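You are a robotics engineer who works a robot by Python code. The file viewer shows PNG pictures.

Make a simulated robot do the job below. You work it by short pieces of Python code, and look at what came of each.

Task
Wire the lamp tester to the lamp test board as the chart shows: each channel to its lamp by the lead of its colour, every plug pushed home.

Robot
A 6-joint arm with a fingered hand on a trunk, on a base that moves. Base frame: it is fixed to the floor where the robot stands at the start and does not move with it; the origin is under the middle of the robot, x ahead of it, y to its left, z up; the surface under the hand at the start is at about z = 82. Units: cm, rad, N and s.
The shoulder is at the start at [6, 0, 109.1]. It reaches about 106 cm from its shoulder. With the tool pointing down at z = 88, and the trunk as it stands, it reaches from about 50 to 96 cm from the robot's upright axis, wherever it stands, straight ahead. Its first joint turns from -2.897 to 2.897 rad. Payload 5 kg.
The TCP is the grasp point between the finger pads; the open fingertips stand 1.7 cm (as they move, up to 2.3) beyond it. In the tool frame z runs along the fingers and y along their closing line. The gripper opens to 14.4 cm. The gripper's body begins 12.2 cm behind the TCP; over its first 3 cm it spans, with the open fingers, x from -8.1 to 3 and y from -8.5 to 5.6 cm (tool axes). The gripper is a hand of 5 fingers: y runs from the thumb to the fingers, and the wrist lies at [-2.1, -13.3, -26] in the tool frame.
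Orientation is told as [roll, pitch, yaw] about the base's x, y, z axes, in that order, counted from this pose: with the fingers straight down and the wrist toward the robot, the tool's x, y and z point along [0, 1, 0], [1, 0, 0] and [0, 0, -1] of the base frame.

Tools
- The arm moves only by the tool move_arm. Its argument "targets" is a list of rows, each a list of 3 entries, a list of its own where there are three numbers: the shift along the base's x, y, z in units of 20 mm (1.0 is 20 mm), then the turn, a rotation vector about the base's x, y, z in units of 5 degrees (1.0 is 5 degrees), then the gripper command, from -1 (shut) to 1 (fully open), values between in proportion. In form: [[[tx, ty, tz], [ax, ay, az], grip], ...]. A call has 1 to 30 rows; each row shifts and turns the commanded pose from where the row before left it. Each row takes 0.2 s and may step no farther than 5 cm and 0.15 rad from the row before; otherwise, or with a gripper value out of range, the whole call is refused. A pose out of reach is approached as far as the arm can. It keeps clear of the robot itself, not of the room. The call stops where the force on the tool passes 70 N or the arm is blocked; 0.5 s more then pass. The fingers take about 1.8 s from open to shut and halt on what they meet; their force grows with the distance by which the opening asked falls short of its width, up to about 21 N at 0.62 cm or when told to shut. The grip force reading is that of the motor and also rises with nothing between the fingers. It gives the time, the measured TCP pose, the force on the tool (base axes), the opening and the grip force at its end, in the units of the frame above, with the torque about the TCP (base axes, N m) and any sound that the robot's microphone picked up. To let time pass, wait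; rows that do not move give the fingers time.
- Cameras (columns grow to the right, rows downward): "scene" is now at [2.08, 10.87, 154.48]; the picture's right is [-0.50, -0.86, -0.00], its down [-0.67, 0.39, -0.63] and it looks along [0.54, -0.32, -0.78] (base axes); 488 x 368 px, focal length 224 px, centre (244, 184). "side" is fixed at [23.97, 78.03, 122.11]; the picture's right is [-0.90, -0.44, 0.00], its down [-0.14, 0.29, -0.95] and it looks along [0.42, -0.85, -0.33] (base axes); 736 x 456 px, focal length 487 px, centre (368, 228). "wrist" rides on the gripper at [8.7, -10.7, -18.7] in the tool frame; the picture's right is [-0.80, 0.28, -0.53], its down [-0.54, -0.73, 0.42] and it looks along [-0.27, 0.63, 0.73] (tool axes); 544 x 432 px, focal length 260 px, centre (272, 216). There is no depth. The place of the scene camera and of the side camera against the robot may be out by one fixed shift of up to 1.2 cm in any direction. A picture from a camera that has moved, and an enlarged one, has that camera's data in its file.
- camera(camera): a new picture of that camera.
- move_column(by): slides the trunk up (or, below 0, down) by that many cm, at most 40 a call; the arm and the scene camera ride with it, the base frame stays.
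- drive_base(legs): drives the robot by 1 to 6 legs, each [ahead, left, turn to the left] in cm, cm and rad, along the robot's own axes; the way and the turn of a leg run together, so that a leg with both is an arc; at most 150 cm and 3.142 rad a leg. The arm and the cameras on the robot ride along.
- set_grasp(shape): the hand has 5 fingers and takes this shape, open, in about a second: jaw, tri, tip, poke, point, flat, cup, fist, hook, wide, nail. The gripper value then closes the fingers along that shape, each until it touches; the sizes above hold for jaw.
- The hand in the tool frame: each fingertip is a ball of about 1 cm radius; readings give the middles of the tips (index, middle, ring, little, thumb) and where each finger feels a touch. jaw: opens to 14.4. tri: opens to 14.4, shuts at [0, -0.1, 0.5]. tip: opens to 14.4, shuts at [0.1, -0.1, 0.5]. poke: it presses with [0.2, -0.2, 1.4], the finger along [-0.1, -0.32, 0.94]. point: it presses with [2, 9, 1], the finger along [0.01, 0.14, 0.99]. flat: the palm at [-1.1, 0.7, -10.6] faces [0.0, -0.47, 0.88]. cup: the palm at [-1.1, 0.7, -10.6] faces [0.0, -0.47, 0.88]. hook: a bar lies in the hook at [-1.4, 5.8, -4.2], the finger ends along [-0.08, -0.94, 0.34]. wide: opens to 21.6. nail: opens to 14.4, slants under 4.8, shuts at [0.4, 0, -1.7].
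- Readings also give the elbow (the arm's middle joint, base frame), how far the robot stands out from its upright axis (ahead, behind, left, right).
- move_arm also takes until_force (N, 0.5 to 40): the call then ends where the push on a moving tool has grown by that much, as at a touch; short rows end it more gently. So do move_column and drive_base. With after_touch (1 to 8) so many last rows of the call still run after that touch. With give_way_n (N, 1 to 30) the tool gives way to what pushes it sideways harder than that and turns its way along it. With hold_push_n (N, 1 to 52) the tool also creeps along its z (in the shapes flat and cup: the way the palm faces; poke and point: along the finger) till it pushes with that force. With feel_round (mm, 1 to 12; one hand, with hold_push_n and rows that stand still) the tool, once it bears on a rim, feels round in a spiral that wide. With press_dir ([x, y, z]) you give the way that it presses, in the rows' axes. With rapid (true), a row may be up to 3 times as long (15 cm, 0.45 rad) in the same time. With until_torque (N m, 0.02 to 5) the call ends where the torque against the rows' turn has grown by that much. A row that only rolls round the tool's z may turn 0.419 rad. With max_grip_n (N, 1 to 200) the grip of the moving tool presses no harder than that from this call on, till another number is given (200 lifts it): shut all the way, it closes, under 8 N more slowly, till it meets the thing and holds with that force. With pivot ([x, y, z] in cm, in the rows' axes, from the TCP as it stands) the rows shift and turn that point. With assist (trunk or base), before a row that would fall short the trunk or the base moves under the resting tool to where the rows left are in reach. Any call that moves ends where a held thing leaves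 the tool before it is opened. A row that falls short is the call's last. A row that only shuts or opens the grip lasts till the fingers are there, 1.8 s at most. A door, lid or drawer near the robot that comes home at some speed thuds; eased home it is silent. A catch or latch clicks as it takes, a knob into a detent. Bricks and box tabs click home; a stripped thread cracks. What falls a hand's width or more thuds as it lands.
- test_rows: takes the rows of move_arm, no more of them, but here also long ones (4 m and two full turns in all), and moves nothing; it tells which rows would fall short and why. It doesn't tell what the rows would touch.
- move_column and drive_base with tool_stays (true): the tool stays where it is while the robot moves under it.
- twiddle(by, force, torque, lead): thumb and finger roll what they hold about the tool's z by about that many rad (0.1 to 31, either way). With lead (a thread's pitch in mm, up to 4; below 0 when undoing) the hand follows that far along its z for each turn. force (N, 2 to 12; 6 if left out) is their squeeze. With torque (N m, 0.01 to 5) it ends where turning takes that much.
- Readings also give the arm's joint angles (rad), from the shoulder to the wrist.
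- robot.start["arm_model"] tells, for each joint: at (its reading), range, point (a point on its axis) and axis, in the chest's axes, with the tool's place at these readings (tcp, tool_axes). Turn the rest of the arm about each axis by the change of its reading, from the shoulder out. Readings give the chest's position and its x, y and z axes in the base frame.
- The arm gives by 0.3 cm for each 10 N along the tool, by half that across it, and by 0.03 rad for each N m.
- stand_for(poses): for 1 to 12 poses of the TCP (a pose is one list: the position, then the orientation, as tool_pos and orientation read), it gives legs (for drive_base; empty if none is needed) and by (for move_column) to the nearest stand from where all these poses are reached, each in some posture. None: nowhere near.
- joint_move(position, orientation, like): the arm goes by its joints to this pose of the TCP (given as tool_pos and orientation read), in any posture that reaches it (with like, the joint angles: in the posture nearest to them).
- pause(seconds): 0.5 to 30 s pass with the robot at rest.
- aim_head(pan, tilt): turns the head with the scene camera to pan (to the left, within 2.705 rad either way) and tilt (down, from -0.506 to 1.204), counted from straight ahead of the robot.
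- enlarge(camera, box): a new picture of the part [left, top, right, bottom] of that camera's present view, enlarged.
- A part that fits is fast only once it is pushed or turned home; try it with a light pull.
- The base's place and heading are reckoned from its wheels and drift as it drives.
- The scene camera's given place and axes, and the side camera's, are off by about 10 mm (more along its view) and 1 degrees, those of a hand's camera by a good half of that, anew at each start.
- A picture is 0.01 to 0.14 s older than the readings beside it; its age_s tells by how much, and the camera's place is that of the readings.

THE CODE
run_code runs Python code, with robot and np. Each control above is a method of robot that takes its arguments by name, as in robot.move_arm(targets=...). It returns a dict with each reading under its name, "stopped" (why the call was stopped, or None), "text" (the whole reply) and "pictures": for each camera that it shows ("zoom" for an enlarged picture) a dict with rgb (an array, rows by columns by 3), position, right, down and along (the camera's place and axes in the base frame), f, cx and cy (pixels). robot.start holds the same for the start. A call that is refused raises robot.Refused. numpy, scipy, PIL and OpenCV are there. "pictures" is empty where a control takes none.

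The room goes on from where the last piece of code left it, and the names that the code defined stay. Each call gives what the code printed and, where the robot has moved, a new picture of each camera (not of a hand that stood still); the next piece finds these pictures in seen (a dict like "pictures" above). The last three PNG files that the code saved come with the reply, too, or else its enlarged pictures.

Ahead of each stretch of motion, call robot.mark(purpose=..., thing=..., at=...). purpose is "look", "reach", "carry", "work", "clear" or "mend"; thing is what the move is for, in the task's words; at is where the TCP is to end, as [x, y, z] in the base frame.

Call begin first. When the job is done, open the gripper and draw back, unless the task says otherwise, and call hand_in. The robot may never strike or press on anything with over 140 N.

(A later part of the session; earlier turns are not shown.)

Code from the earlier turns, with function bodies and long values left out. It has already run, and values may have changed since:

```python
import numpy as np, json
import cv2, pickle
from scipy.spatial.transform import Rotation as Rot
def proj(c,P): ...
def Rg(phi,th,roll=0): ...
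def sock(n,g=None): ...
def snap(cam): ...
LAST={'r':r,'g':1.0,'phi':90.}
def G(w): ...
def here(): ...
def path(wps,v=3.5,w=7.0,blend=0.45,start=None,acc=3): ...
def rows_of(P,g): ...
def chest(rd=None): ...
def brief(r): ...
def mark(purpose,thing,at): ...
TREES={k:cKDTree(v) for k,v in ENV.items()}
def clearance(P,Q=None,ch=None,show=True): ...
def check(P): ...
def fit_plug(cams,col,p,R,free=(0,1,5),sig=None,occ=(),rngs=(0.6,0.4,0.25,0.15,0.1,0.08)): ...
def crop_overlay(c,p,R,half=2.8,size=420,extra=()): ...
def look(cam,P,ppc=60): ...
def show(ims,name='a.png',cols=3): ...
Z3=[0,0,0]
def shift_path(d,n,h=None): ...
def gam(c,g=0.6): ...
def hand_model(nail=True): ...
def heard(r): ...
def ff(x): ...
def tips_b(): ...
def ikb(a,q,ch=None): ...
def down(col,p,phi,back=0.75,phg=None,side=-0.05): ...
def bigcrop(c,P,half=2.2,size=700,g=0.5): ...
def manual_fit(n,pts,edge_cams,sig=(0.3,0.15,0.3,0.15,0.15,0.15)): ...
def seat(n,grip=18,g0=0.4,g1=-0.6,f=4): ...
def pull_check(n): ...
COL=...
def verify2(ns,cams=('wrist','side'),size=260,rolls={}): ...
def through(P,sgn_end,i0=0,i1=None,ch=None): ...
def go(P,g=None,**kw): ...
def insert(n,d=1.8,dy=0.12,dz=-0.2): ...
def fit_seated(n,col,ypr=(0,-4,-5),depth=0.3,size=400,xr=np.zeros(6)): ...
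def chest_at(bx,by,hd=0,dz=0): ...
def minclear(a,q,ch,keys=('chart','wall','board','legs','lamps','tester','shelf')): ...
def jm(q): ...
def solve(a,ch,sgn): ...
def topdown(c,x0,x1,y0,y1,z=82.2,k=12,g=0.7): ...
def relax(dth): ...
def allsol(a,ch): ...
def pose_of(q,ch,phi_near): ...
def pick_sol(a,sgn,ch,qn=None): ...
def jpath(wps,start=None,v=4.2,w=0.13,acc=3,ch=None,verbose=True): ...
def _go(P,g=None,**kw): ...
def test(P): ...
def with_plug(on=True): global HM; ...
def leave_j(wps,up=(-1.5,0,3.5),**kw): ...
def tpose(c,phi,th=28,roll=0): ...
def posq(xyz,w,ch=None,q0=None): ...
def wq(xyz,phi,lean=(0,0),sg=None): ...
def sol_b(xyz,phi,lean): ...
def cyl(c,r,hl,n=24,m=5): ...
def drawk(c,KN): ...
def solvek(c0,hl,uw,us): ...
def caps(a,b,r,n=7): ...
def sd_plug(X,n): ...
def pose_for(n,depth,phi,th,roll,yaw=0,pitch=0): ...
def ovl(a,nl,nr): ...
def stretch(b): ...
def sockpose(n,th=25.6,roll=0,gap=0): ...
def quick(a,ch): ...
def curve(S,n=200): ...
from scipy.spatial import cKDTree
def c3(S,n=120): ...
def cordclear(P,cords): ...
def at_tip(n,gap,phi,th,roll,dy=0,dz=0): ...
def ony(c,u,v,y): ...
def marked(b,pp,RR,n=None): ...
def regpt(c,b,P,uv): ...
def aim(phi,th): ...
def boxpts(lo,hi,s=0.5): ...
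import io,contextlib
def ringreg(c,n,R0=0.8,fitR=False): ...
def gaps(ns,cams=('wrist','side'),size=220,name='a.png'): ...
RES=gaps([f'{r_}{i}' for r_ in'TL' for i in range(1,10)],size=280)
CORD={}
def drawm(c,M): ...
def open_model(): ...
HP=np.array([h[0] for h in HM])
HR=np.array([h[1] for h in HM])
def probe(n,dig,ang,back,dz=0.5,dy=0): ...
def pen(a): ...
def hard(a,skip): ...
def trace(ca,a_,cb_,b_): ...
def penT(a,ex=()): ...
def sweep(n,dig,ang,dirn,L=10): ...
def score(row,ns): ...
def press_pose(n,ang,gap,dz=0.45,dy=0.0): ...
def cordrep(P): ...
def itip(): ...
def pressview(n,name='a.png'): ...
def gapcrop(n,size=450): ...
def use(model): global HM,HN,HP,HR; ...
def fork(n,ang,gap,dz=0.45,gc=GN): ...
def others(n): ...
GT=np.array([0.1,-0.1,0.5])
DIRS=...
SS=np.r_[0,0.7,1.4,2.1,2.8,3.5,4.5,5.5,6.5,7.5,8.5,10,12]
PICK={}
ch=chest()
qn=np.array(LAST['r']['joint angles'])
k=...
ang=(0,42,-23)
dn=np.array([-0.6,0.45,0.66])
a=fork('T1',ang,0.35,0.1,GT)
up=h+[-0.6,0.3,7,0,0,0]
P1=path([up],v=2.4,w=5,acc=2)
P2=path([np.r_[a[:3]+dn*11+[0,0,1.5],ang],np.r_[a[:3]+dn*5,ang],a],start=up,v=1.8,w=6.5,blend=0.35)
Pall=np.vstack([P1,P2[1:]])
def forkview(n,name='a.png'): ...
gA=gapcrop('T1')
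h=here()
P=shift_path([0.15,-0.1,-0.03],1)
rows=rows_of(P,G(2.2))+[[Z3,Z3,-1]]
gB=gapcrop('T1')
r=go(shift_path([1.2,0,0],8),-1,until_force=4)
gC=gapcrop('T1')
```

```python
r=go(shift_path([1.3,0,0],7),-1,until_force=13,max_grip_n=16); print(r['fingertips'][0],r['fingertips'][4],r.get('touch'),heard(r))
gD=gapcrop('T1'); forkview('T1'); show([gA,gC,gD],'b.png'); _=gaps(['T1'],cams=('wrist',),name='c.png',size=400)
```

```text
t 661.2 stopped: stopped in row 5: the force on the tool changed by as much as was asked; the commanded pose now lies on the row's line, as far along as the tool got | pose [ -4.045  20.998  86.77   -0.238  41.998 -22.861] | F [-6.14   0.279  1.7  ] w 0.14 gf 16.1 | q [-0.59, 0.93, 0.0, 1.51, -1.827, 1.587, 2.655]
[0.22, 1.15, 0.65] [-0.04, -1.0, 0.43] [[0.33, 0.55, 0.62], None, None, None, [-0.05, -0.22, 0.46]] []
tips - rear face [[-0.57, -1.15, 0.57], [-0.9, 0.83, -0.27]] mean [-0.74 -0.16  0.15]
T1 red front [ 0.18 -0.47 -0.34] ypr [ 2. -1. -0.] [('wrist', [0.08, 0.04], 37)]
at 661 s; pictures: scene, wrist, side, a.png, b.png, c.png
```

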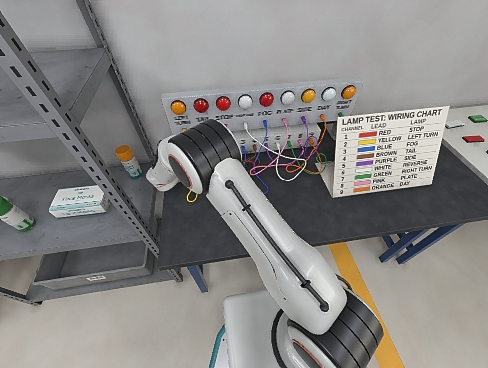

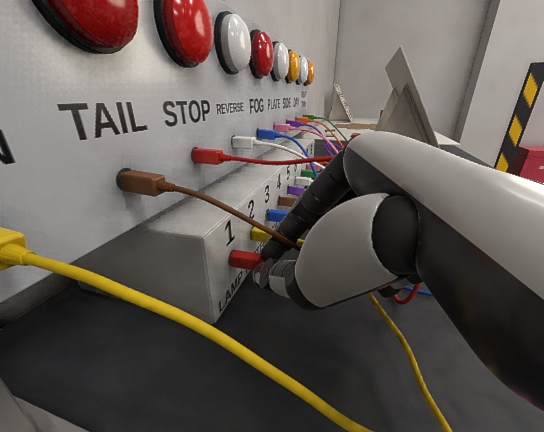

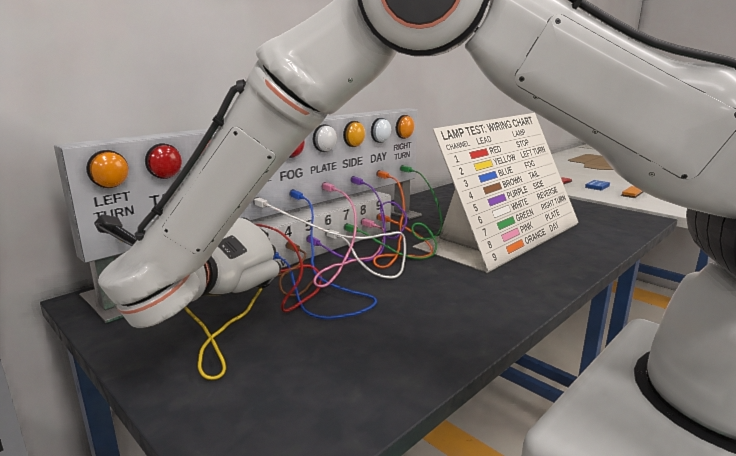

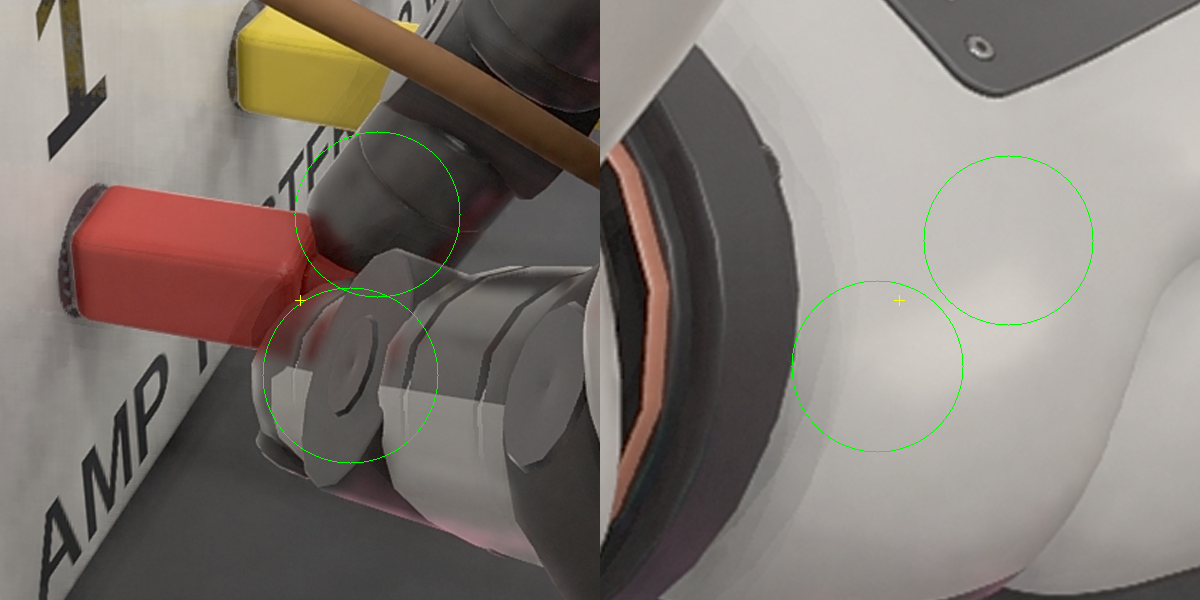

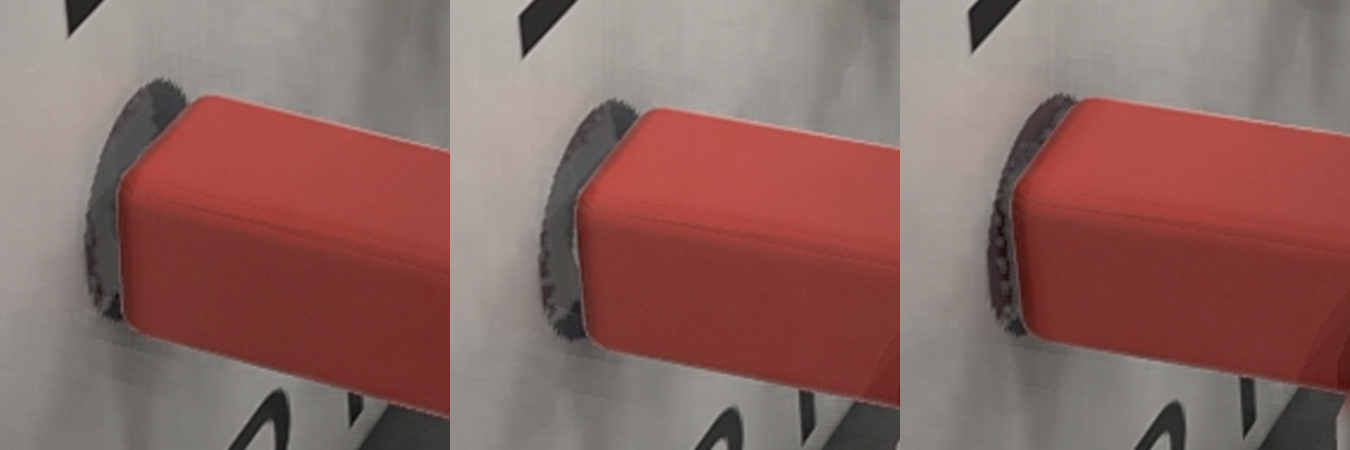

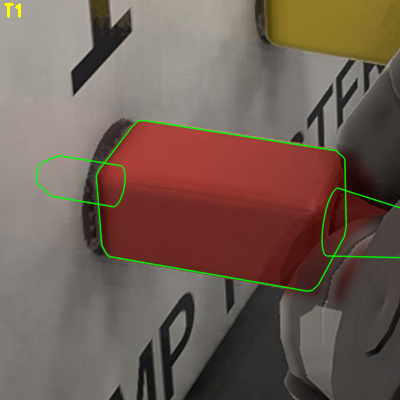

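```python
def fork(n,ang,gap,dz=0.05,gc=None):
    pp,RR=RES[n]; e=pp-RR[:,0]*1.35; e=np.r_[e[0],(e[1:]+sock(n)[1:])/2]
    return np.r_[e+[-0.72-gap,0,dz]-Rg(*ang)@GT,ang]
def out_path(dn,wps,v=2.4,w=6):
    h=here(); pre=np.array([h,h,h+[-0.1,0,0,0,0,0],h+[-0.3,0,0.05,0,0,0]])
    return np.vstack([pre[:-1],path([pre[-1]+np.r_[np.array(dn)*6,0,0,0]]+list(wps),start=pre[-1],v=v,w=w,blend=0.4)])
h=here(); ang3=(0,35,0); d3=np.array([-0.57,0,0.82]); a=fork('T3',ang3,0.3)
P=out_path(dn,[np.r_[h[:3]+dn*11+[0,-0.5,4.5],0,40,-16],np.r_[a[:3]+d3*15+[0,0.5,0.8],ang3],np.r_[a[:3]+d3*7,ang3],a])
Q=check(P); cordrep(P); print(P.round(1)[::2])
if test(P):
    mark('reach','blue lead plug in channel 3',a); r=go(P,G(2.2)); print(r.get('touch')); forkview('T3'); show([gapcrop('T1'),gapcrop('T3')],'b.png')
```

```text
rows 23 ik err 0.01 min|q6| 1.0 max dq 0.08 q end [-0.31   0.647  0.     1.772 -1.505  0.999  2.764]
clear: [(0.2, 'thumbtip', 'plugs', 23), (0.3, 'indextip', 'plugs', 1), (1.9, 'thumb', 'plugs', 23), (2.6, 'thumbtip', 'tester', 0), (2.7, 'indextip', 'tester', 1), (2.8, 'thumbtip', 'table', 2), (3.5, 'indextip', 'table', 23), (3.8, 'index', 'plugs', 23), (3.8, 'thumb', 'table', 0)]
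cords {'red': (0.36, 'palm', 23), 'brown': (0.55, 'thumbtip', 6), 'white': (0.38, 'index', 23), 'blue': (0.51, 'indextip', 23)}
[[ -4.   21.   86.8  -0.2  42.  -22.9]
 [ -4.1  21.   86.8  -0.2  42.  -22.9]
 [ -4.8  21.3  87.3  -0.2  42.  -22.9]
 [ -7.1  23.1  90.   -0.2  42.  -22.8]
 [ -9.1  24.4  94.   -0.1  41.2 -20. ]
 [-10.6  24.2  98.1  -0.   39.7 -15.2]
 [-11.5  19.8  99.    0.   38.1  -9.8]
 [-12.2  15.1  99.5   0.   36.5  -4.8]
 [-11.9  11.   98.4   0.   35.1  -0.4]
 [ -9.5  10.3  94.5   0.   35.    0. ]
 [ -7.   10.2  90.6   0.   35.    0. ]
 [ -4.8  10.2  87.4   0.   35.    0. ]]
test: every row is in reach
t 667.7 stopped: None | pose [-4.279 10.115 86.69   0.449 35.294  0.229] | F [ 0.638 -0.306  0.3  ] w 2.42 gf 0.1 | q [-0.311, 0.641, 0.0, 1.778, -1.511, 0.993, 2.77]
None
tips - rear face [[-0.97, -2.34, -0.15], [-1.15, 2.12, 0.03]] mean [-1.06 -0.11 -0.06]
at 668 s; pictures: scene, wrist, side, a.png, b.png
```

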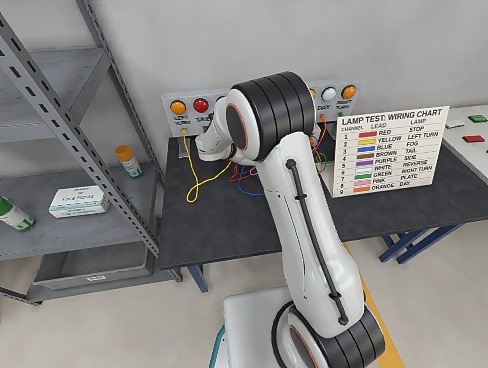

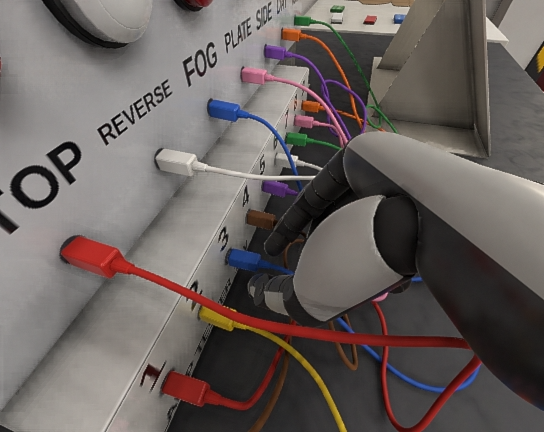

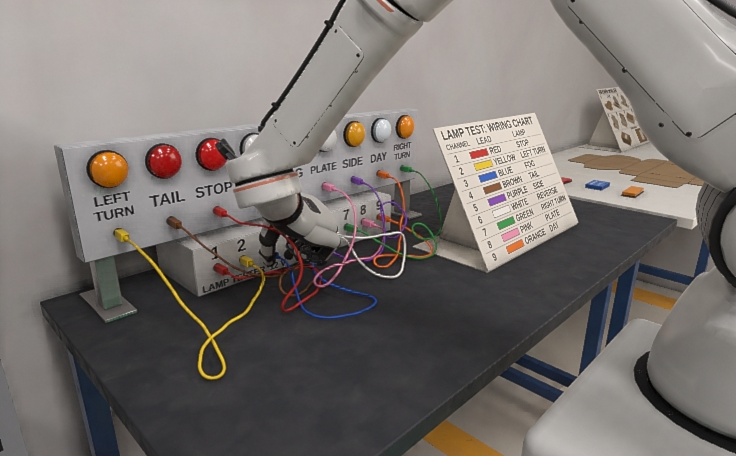

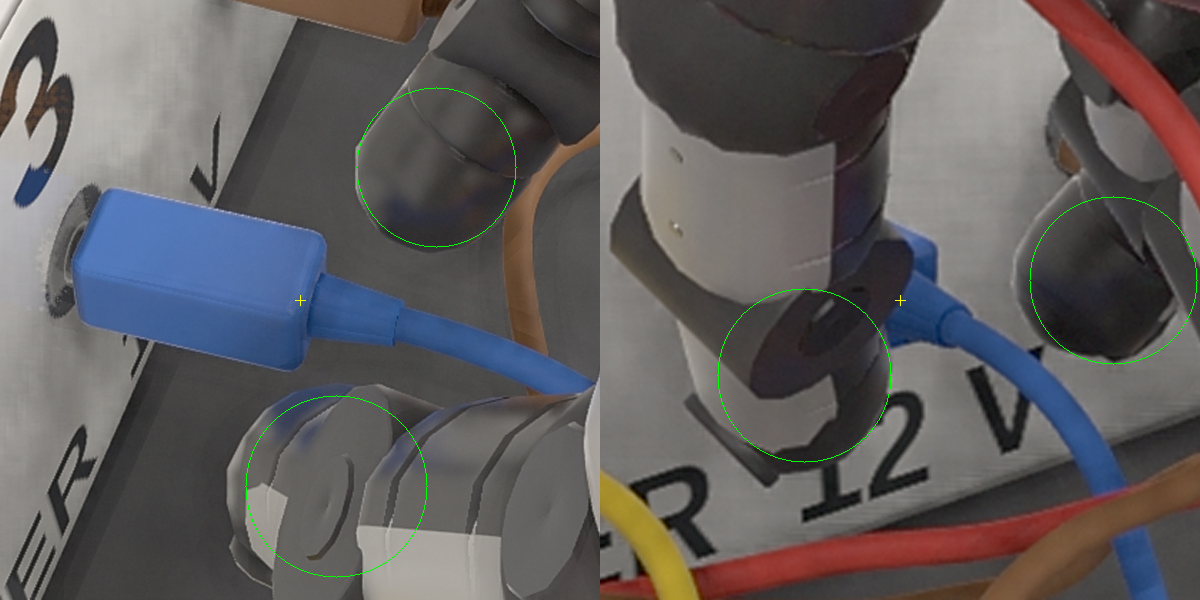

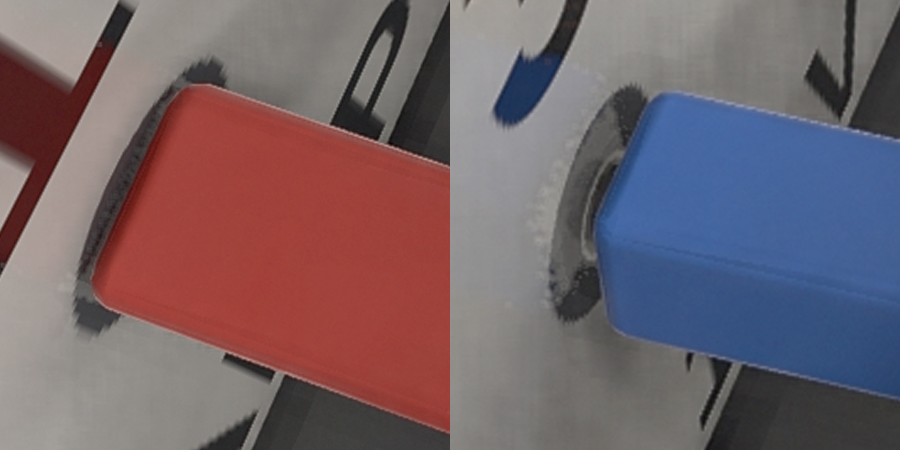

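```python
def press(n,d=(0,0,0)):
    g0=gapcrop(n); h=here(); mark('work',COL[n]+' lead plug home',h+[0.7,0,0,0,0,0])
    rows=(rows_of(shift_path(d,1),G(2.2)) if any(d) else [])+[[Z3,Z3,-1]]
    r=robot.move_arm(targets=rows,max_grip_n=14); LAST['r']=r; LAST['g']=-1; brief(r); print(r.get('touch'),heard(r))
    r=go(shift_path([1.6,0,0],8),-1,until_force=15,max_grip_n=16); print(r['fingertips'][0],r['fingertips'][4],r.get('touch'),heard(r))
    forkview(n); show([g0,gapcrop(n)],'b.png'); return r
r=press('T3',(0.1,0.05,0.08))
```

```text
t 669.6 stopped: None | pose [-4.168 10.101 86.9    0.163 35.237 -0.   ] | F [-2.68  -0.518 -0.3  ] w 0.44 gf 13.7 | q [-0.311, 0.642, 0.0, 1.773, -1.506, 0.997, 2.763]
[[0.6, 0.23, 0.75], None, None, None, [0.05, -0.61, 0.62]] []
t 671.2 stopped: stopped in row 6: the force on the tool changed by as much as was asked; the commanded pose now lies on the row's line, as far along as the tool got | pose [-4.029  9.948 86.8   -0.41  35.008  0.172] | F [-5.533 -2.051  2.3  ] w 0.35 gf 16.0 | q [-0.309, 0.648, 0.0, 1.763, -1.496, 1.005, 2.752]
[0.4, 0.78, 0.58] [0.13, -1.29, 0.3] [[0.6, 0.3, 0.82], None, None, None, [0.18, -0.54, 0.63]] []
tips - rear face [[-0.45, -1.06, 0.22], [-0.82, 1.02, 0.3]] mean [-0.63 -0.02  0.26]
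at 671 s; pictures: scene, wrist, side, a.png, b.png
```

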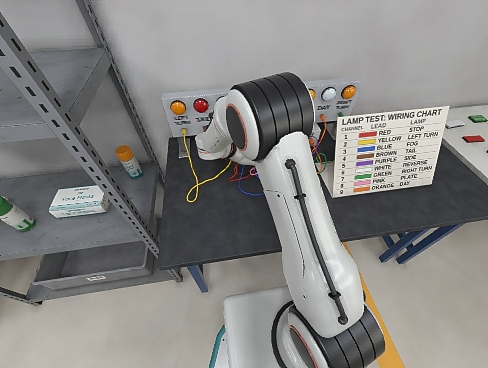

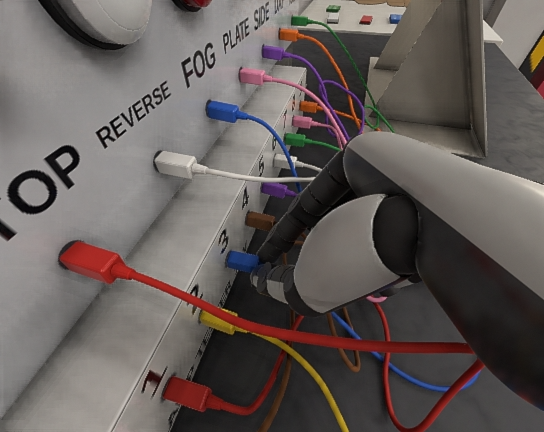

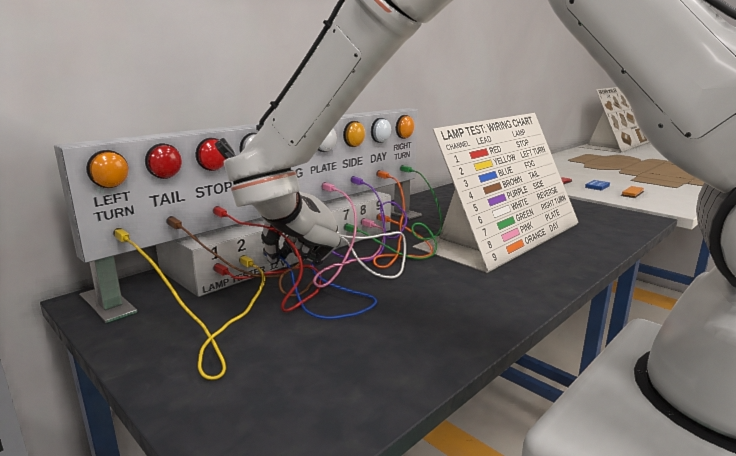

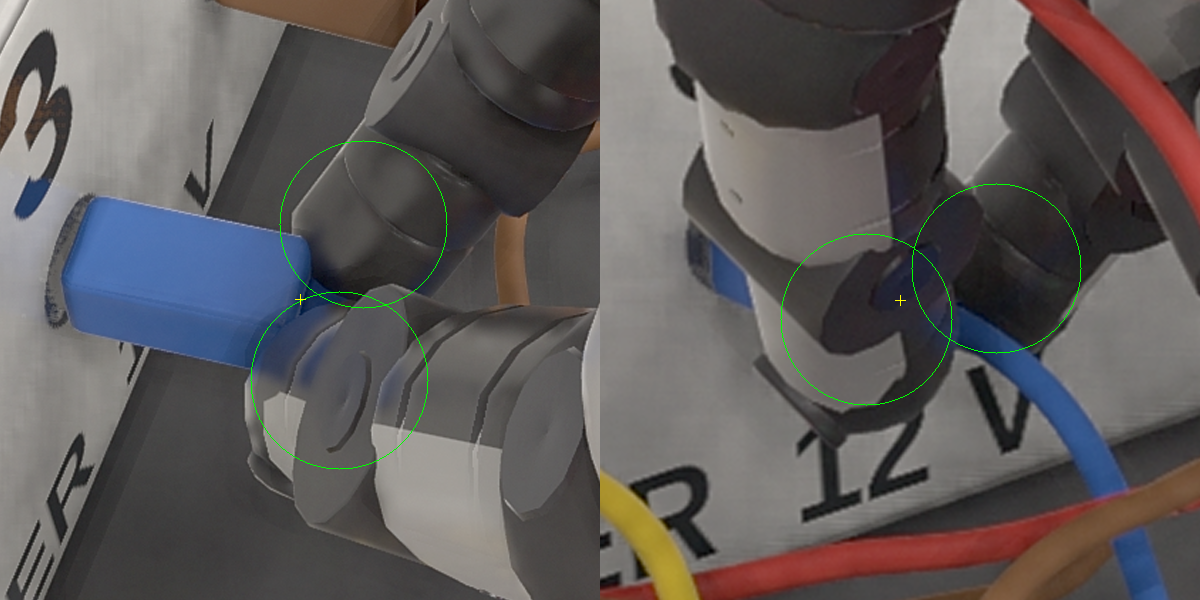

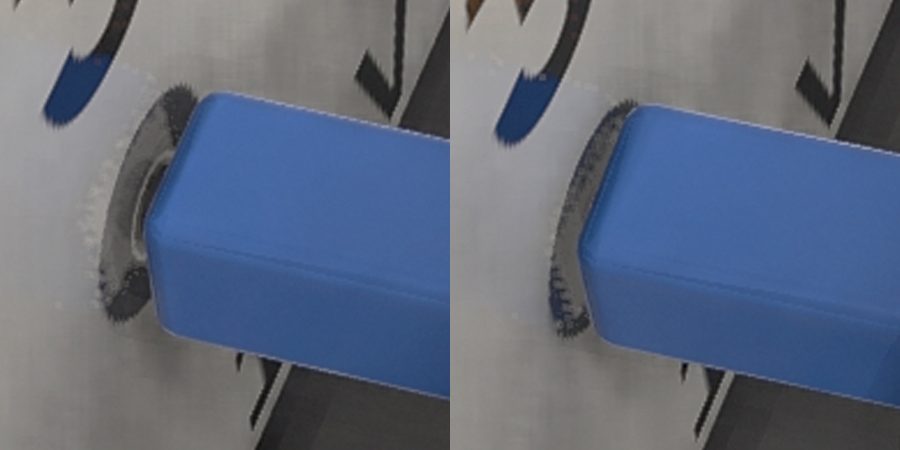

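```python
def gaps1(ns,cam='wrist',size=280,name='a.png'):
    ims=[]; out={}
    for n in ns:
        with contextlib.redirect_stdout(io.StringIO()): c=look(cam,sock(n)-[1.2,0,0],80)
        if c is None: continue
        rr=ringreg(c,n)
        if rr is None: print(n,'no ring'); continue
        c=gam(rr[0],0.75); best=None
        for ro in(0,20,-20):
          for x0 in(1.42,1.55):
            try:
                with contextlib.redirect_stdout(io.StringIO()) as f:
                    pp,RR=fit_plug([c],COL[n],sock(n)-[x0,0,0],Rot.from_euler('x',ro,degrees=True).as_matrix(),(0,1,2,3,4,5),sig=(0.4,0.1,0.1,0.3,0.06,0.06),rngs=(0.25,0.18,0.12,0.08))
                txt=f.getvalue(); inl=float(txt.split('inl ')[1].split()[0])*sum(eval(txt.split(' n ')[1].split(' inl')[0]))
                if best is None or inl>best[0]: best=(inl,pp,RR)
            except Exception: pass
        if best is None: continue
        _,pp,RR=best; v=pp+RR[:,0]*1.35-c['position']; v/=np.linalg.norm(v); m=pp+RR[:,0]*1.7-sock(n); t=-(m[1:]@v[1:])/(v[1:]@v[1:])
        fc=pp+RR[:,0]*1.35+t*v-sock(n); out[n]=round(-fc[0],2); print(n,'gap',round(-fc[0],2),'side',fc[1:].round(2),'ypr',Rot.from_matrix(RR).as_euler('ZYX',degrees=True).round(0),'graze',round(v[0],2),'inl',round(best[0]))
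        im=crop_overlay(c,pp,RR,2.4,size); cv2.putText(im,n,(4,16),0,0.55,(255,255,0),2); ims.append(im)
    show(ims,name,cols=6); return out
GP=gaps1([f'{r_}{i}' for r_ in'TL' for i in range(1,10)])
```

```text
T1 gap 0.1 side [0.01 0.01] ypr [ 1.  2. -1.] graze 0.35 inl 72
T2 gap 0.13 side [ 0.03 -0.  ] ypr [-3.  0.  2.] graze 0.34 inl 66
T3 gap 0.11 side [-0.01 -0.  ] ypr [ 2. -0. -6.] graze 0.31 inl 66
T4 gap 0.15 side [0.01 0.  ] ypr [-2.  0. 26.] graze 0.28 inl 65
T5 gap 0.14 side [ 0.01 -0.02] ypr [-2. -4. 23.] graze 0.25 inl 57
T6 gap 0.11 side [ 0.01 -0.02] ypr [  0.  -1. -19.] graze 0.22 inl 46
T7 gap 0.2 side [-0.01  0.  ] ypr [2. 0. 5.] graze 0.2 inl 74
T8 gap 0.12 side [-0.  0.] ypr [ 0. -0. -0.] graze 0.18 inl 68
T9 gap 0.16 side [-0.01  0.02] ypr [-0. -1.  2.] graze 0.16 inl 74
L3 gap 0.07 side [ 0.04 -0.02] ypr [-1. -2.  2.] graze 0.71 inl 71
L4 gap 0.05 side [ 0.01 -0.02] ypr [ 0. -1. -1.] graze 0.59 inl 59
L5 gap 0.09 side [ 0.01 -0.05] ypr [ 0. -4.  2.] graze 0.46 inl 69
L6 gap 0.08 side [ 0.   -0.02] ypr [-0. -2.  2.] graze 0.37 inl 69
L7 gap 0.11 side [ 0.01 -0.04] ypr [-1. -3.  3.] graze 0.3 inl 67
L8 gap 0.21 side [ 0.01 -0.03] ypr [-1. -2. -1.] graze 0.25 inl 69
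L9 gap 0.07 side [-0.   -0.02] ypr [ 1. -1.  6.] graze 0.22 inl 68
at 671 s; pictures: a.png
```

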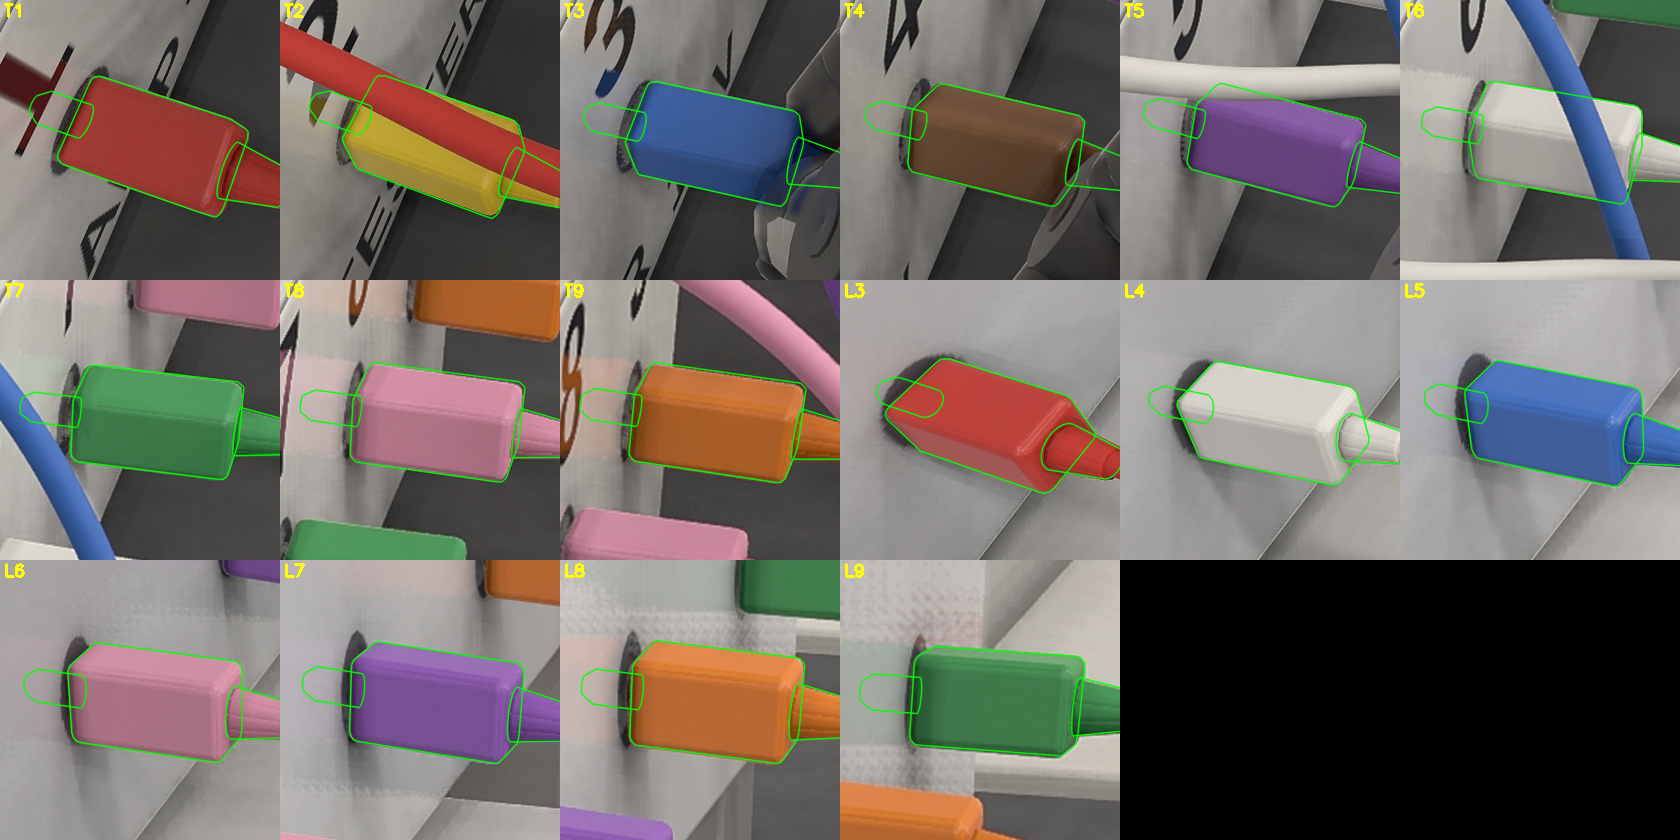

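```python
n='T7'; OT=others(n); ALL=cKDTree(np.vstack(list(CORD.values()))); out=[]
D2=[np.array(d)/np.linalg.norm(d) for d in[(x,y,1) for x in(0.1,0,-0.15,-0.3,-0.5) for y in(0,0.15,0.3,0.45,0.6)]]
for phi in(-12,-6,0,6):
    for th in(18,22,26,30):
        for ro in(-14,-10,-6,-2):
            ang=(phi,th,ro); a=fork(n,ang,-0.3); C=HP@Rg(*ang).T+a[:3]
            d=min(float((TREES[k].query(C)[0]-HR).min()) for k in('board','lamps','tester','chart','legs')); o=float((OT.query(C)[0]-HR).min())
            if d<1.8 or o<0.4: continue
            low=C[:,2]<101; C=C[low]+[-0.6,0,0]; Rr=HR[low]
            for dn_ in D2:
                S=(C[None]+SS[:,None,None]*dn_).reshape(-1,3); pe=(ALL.query(S)[0].reshape(len(SS),-1)-Rr-0.2).min(1)
                out.append((float(np.clip(0.4-pe,0,None).sum())+0.01*abs(phi),ang,dn_.round(2),round(float(pe.min()),1),round(o,1),round(d,1)))
out.sort(key=lambda x:x[0]); [print(x) for x in out[:6]]
ang7,d7=out[0][1],out[0][2]; a=fork('T7',ang7,0.3); h=here()
P=out_path(d3,[np.r_[h[:3]+d3*13+[0,-0.5,1],0,32,-2],np.r_[a[:3]+d7*13+[-1.5,0.5,0],ang7],np.r_[a[:3]+d7*7,ang7],a])
Q=check(P); cordrep(P); print(P.round(1)[::2]); test(P)
show([snap('side')['rgb']])
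```

```text
(0.14071632817888446, (-6, 26, -10), array([0.1 , 0.29, 0.95]), 0.3, 0.5, 2.1)
(0.14416051257222712, (0, 22, -14), array([0.1 , 0.29, 0.95]), 0.3, 0.5, 2.3)
(0.16642041414051711, (0, 18, -10), array([0.1 , 0.29, 0.95]), 0.2, 0.6, 2.0)
(0.22342420439285315, (-12, 30, -6), array([0.1 , 0.29, 0.95]), 0.3, 0.5, 1.9)
(0.2834507534665989, (-6, 26, -10), array([-0.14,  0.41,  0.9 ]), 0.2, 0.5, 2.1)
(0.3045015305335414, (-12, 30, -6), array([-0.14,  0.41,  0.9 ]), 0.3, 0.5, 1.9)
rows 23 ik err 0.01 min|q6| 1.0 max dq 0.08 q end [-0.017  0.705  0.     1.673 -1.56   1.066  2.451]
clear: [(-0.0, 'thumbtip', 'plugs', 3), (0.6, 'indextip', 'plugs', 23), (0.9, 'thumb', 'plugs', 23), (2.2, 'thumbtip', 'tester', 20), (2.7, 'indextip', 'tester', 0), (3.1, 'thumbtip', 'table', 23), (3.2, 'thumb', 'tester', 21), (3.5, 'indextip', 'table', 2), (3.7, 'index', 'plugs', 1)]
cords {'red': (0.35, 'palm', 0), 'white': (0.08, 'index', 1), 'blue': (0.32, 'indextip', 2), 'pink': (0.39, 'thumbtip', 19)}
[[ -4.    9.9  86.8  -0.4  35.    0.2]
 [ -4.1   9.9  86.8  -0.4  35.    0.2]
 [ -4.8   9.9  87.5  -0.4  35.    0.2]
 [ -7.    9.9  90.7  -0.4  35.    0.1]
 [ -9.4   9.7  94.7  -0.2  33.7  -0.8]
 [-10.7   7.9  98.3  -0.6  31.5  -2.7]
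 [ -8.8   3.7  98.7  -2.2  29.8  -5. ]
 [ -6.9  -0.6  98.9  -3.9  28.1  -7.1]
 [ -5.   -4.9  99.   -5.5  26.5  -9.3]
 [ -3.9  -7.6  95.7  -6.   26.  -10. ]
 [ -3.8  -9.1  91.3  -6.   26.  -10. ]
 [ -4.2 -10.2  87.6  -6.   26.  -10. ]]
test: every row is in reach
at 671 s; pictures: scene, wrist, side, a.png
```

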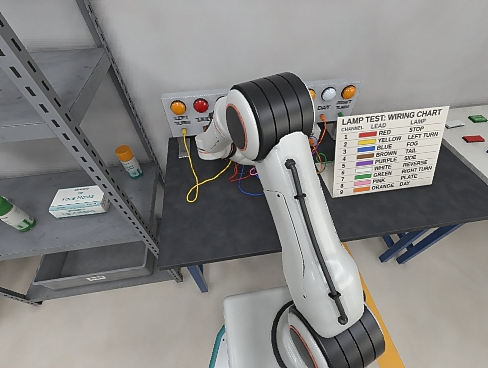

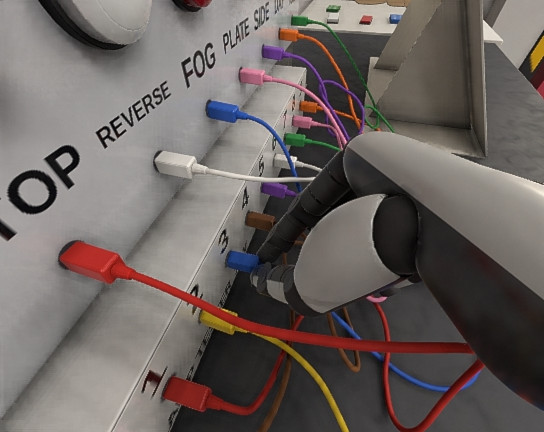

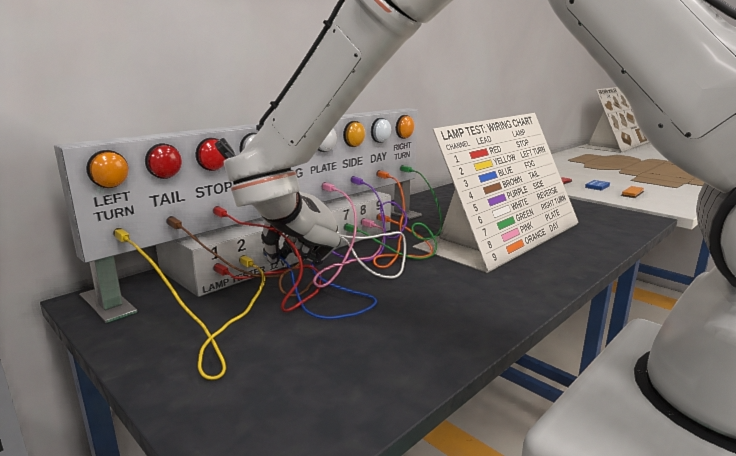

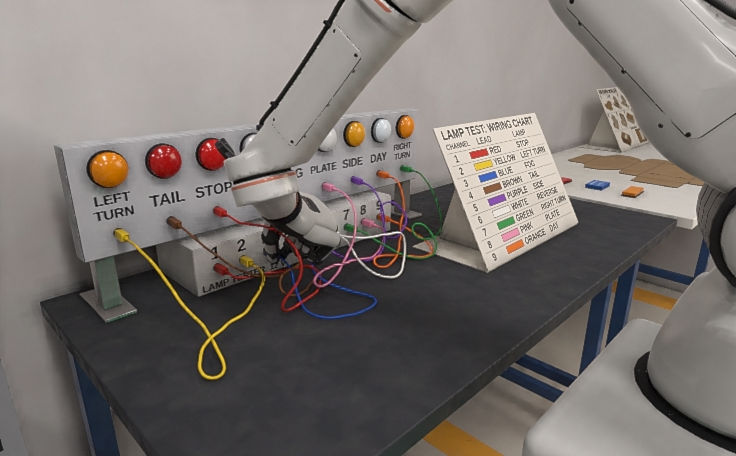

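```python
mark('reach','green lead plug in channel 7',a); r=go(P,G(2.2)); print(r.get('touch'),heard(r)); forkview('T7')
```

```text
t 677.3 stopped: None | pose [ -4.128 -10.216  86.84   -5.223  26.07   -9.969] | F [-0.234 -1.142  0.6  ] w 2.35 gf 0.1 | q [-0.019, 0.695, 0.0, 1.684, -1.567, 1.056, 2.456]
None []
tips - rear face [[-1.12, -1.85, 0.45], [-0.84, 2.46, -0.31]] mean [-0.98  0.31  0.07]
at 677 s; pictures: scene, wrist, side, a.png
```

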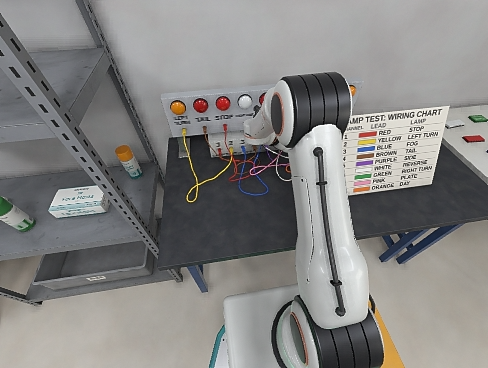

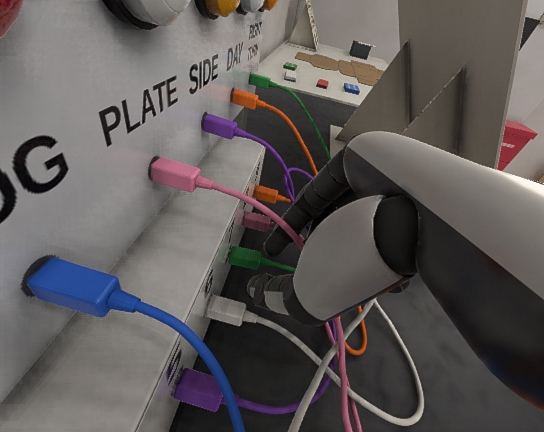

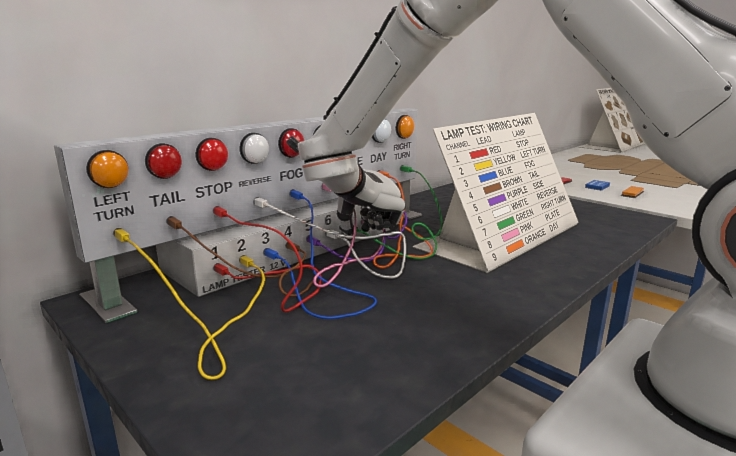

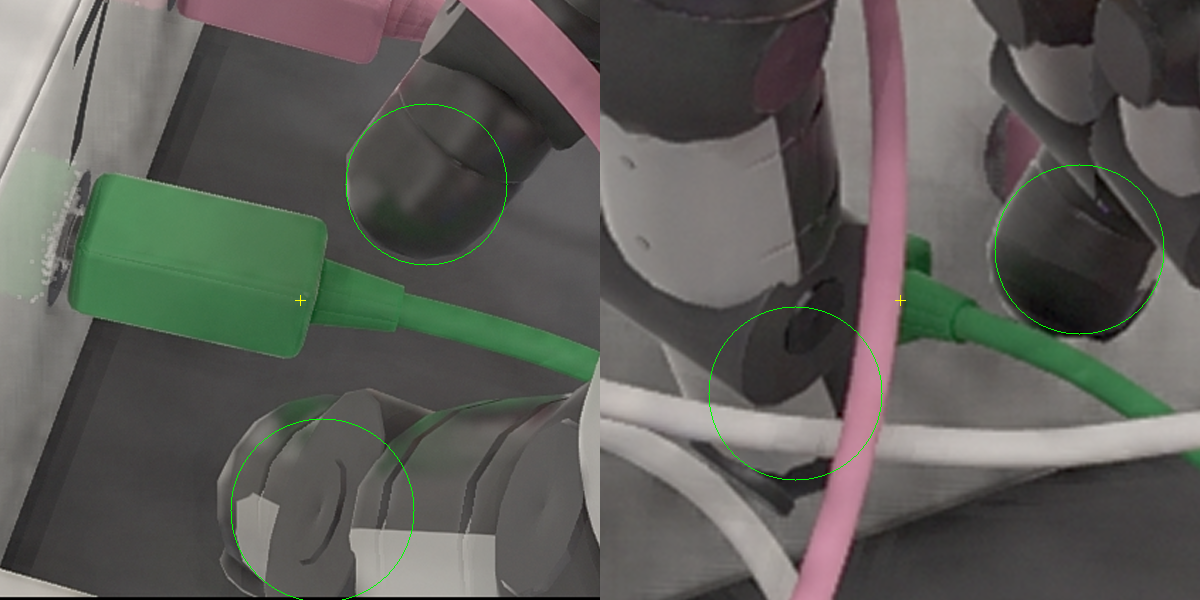

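```python
r=press('T7',(-0.12,-0.22,0.0)); GP.update(gaps1(['T7','T8','T9','T6','T5'],name='c.png'))
```

```text
t 679.5 stopped: None | pose [ -4.413 -10.401  86.87   -5.166  26.012  -9.969] | F [-2.501  0.181  0.7  ] w 0.0 gf 13.7 | q [-0.017, 0.693, 0.0, 1.689, -1.567, 1.054, 2.457]
[[0.22, 0.17, 0.74], None, None, None, [0.18, -0.38, 0.57]] []
t 681.4 stopped: stopped in row 7: the force on the tool changed by as much as was asked; the commanded pose now lies on the row's line, as far along as the tool got | pose [ -3.979 -10.397  86.91   -5.796  25.669  -9.912] | F [-6.357 -0.009  1.   ] w 0.0 gf 16.2 | q [-0.017, 0.705, 0.0, 1.662, -1.55, 1.066, 2.431]
[0.2, 0.92, 0.76] [-0.29, -1.06, 0.38] [[0.15, 0.39, 0.67], None, None, None, [-0.09, -0.26, 0.56]] []
tips - rear face [[-0.66, -0.89, 0.09], [-1.07, 1.13, -0.12]] mean [-0.87  0.12 -0.02]
T7 gap 0.12 side [-0.04 -0.01] ypr [ 4. -3. 23.] graze 0.11 inl 75
T8 gap 0.12 side [ 0.01 -0.  ] ypr [-0.  1. -1.] graze 0.1 inl 77
T9 gap 0.14 side [-0.   -0.01] ypr [  1.  -1. -26.] graze 0.08 inl 78
T6 gap 0.12 side [0.01 0.01] ypr [-2.  1.  4.] graze 0.13 inl 73
T5 gap 0.13 side [ 0.06 -0.03] ypr [-2. -3. 12.] graze 0.14 inl 73
at 681 s; pictures: scene, wrist, side, a.png, b.png, c.png
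```

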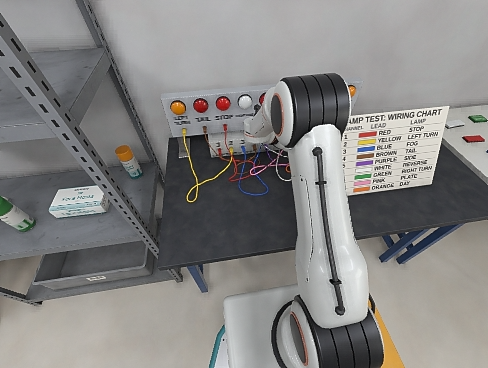

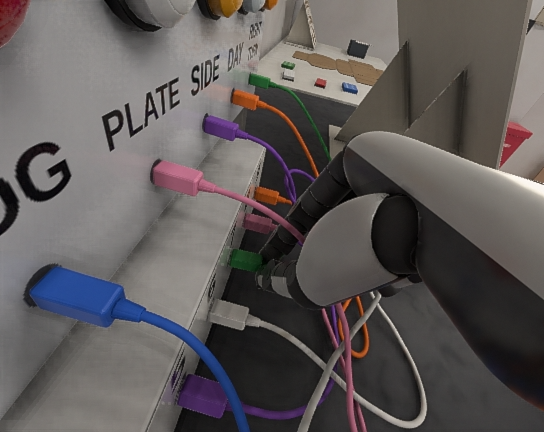

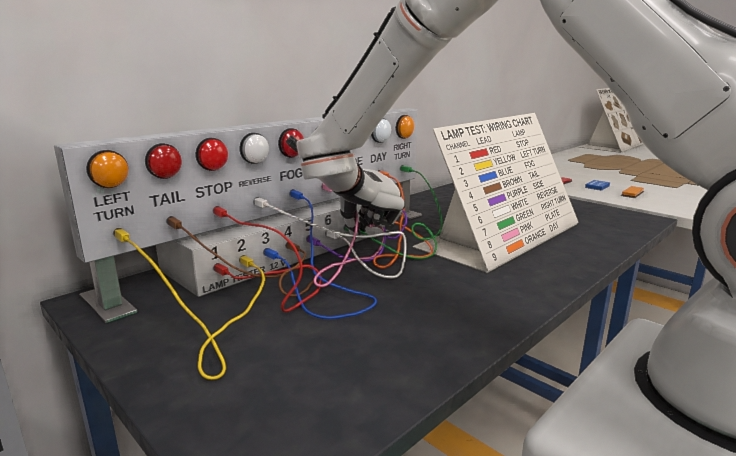

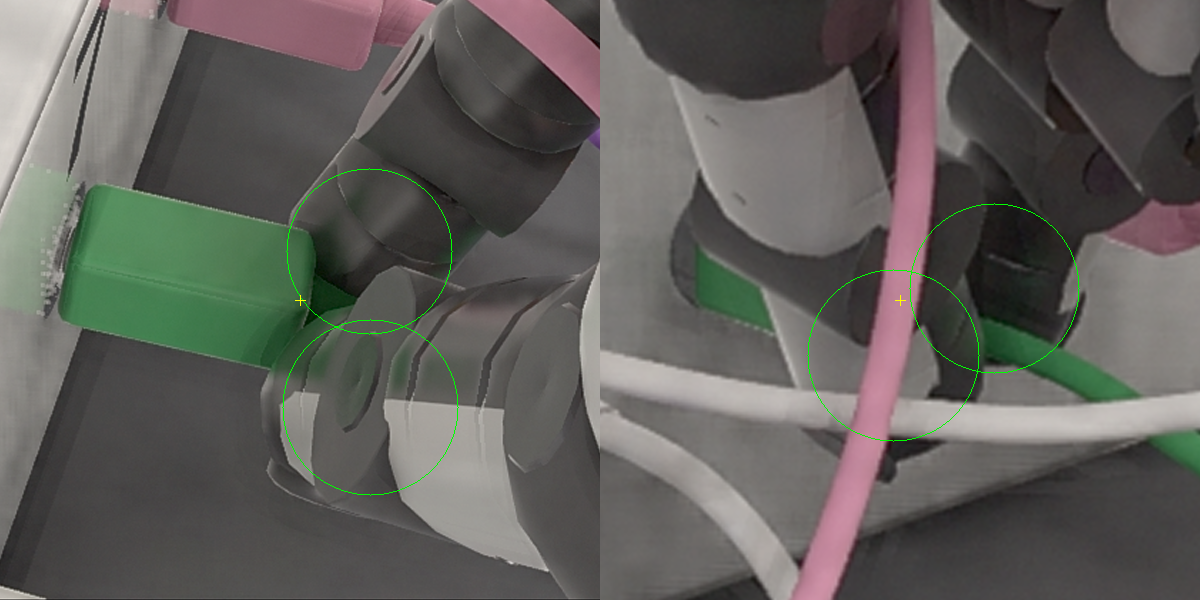

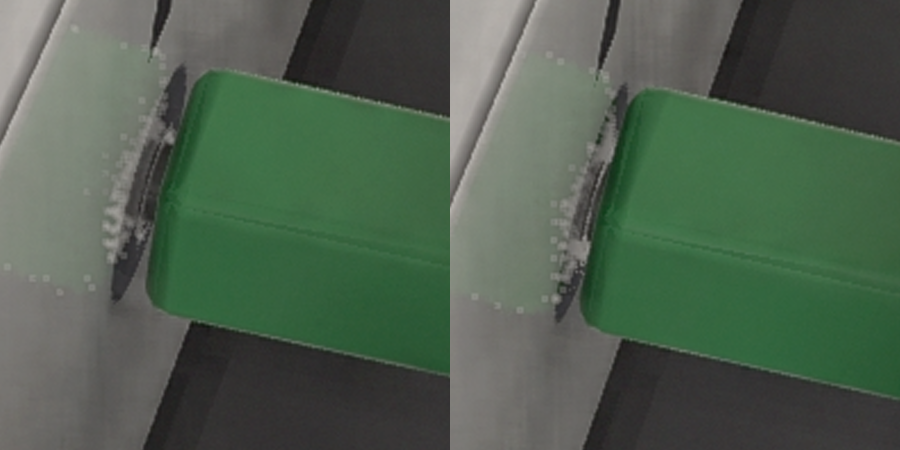

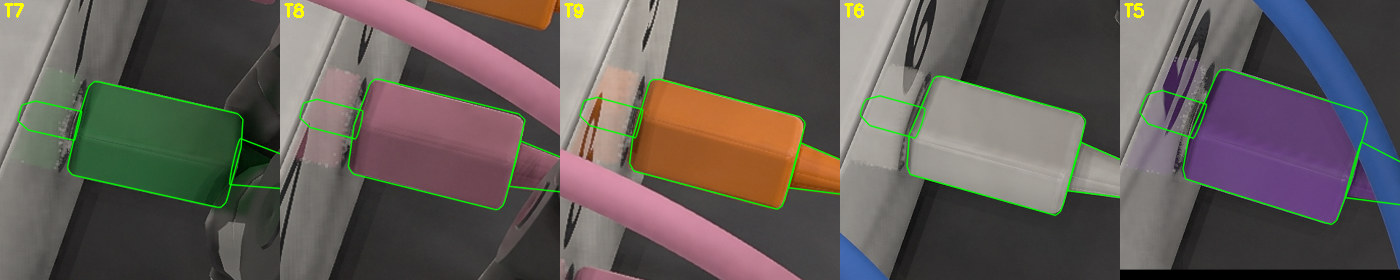

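```python
h=here(); a=fork('L8',(0,24,0),0.4); 
P=out_path(d7,[np.r_[h[:3]+d7*11+[-0.3,0,0],-6,26,-10],np.r_[-1.8,-9,100.5,-4,25,-7],a+[-1,1.5,4.5,0,0,0],a+[-0.3,0,2,0,0,0],a],v=2.3)
Q=check(P); cordrep(P); print(P.round(1)[::2]); print(min(minclear(x,q,chest(),keys=('chart',)) for x,q in zip(P,Q)))
a2=a+[1.0,0,0,0,0,0]; q,_=ikb(a2,Q[-1]); clearance(np.array([a2]),np.array([q]))
ok=test(np.vstack([P,a+[2,0,0,0,0,0]])) and min(minclear(x,q,chest(),keys=('chart','lamps','board'))[0] for x,q in zip(P,Q))>1.5
print(ok)
if ok:
    mark('reach','orange lead plug in DAY',a); r=go(P,G(2.3)); print(r.get('touch'),heard(r)); forkview('L8')
```

```text
rows 21 ik err 0.01 min|q6| 0.8 max dq 0.08 q end [ 0.307  0.688  0.     1.361 -1.056  0.805  1.764]
clear: [(0.3, 'thumbtip', 'plugs', 3), (0.4, 'indextip', 'plugs', 21), (0.9, 'thumb', 'plugs', 2), (2.1, 'palm', 'chart', 14), (2.3, 'thumbtip', 'tester', 6), (2.8, 'indextip', 'tester', 6), (2.9, 'indextip', 'lamps', 17), (2.9, 'thumb', 'lamps', 17), (3.0, 'thumbtip', 'board', 21)]
cords {'pink': (0.41, 'curled', 5), 'orange': (0.36, 'thumbtip', 21)}
[[ -4.  -10.4  86.9  -5.8  25.7  -9.9]
 [ -4.1 -10.4  86.9  -5.8  25.7  -9.9]
 [ -4.2 -10.2  87.6  -5.8  25.7  -9.9]
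 [ -3.8  -9.1  91.1  -5.8  25.7  -9.9]
 [ -3.4  -7.9  95.2  -5.9  25.8 -10. ]
 [ -2.4  -8.2  99.1  -4.9  25.4  -8.3]
 [ -1.5 -11.9 100.4  -3.2  24.8  -5.7]
 [ -1.1 -16.2 100.3  -2.1  24.5  -3.7]
 [ -0.7 -20.5 100.1  -1.   24.2  -1.7]
 [ -0.2 -24.6  99.4  -0.   24.   -0. ]
 [  0.6 -25.8  96.2   0.   24.    0. ]]
(2.1, 'palm', 'chart')
clear: [(0.1, 'indextip', 'plugs', 0), (0.1, 'thumbtip', 'plugs', 0), (2.0, 'thumbtip', 'board', 0), (2.1, 'indextip', 'board', 0), (2.7, 'palm', 'lamps', 0), (2.8, 'thumb', 'lamps', 0), (2.9, 'thumb', 'board', 0), (3.0, 'thumb', 'plugs', 0), (3.4, 'index', 'lamps', 0)]
test: every row is in reach
True
t 687.9 stopped: None | pose [  0.849 -25.85   95.43    0.507  24.752   0.057] | F [ 0.388 -0.5    0.3  ] w 2.4 gf 0.1 | q [0.311, 0.682, 0.0, 1.374, -1.058, 0.777, 1.782]
None []
tips - rear face [[-0.96, -2.38, -0.07], [-1.09, 2.09, 0.05]] mean [-1.03 -0.14 -0.01]
at 688 s; pictures: scene, wrist, side, a.png
```

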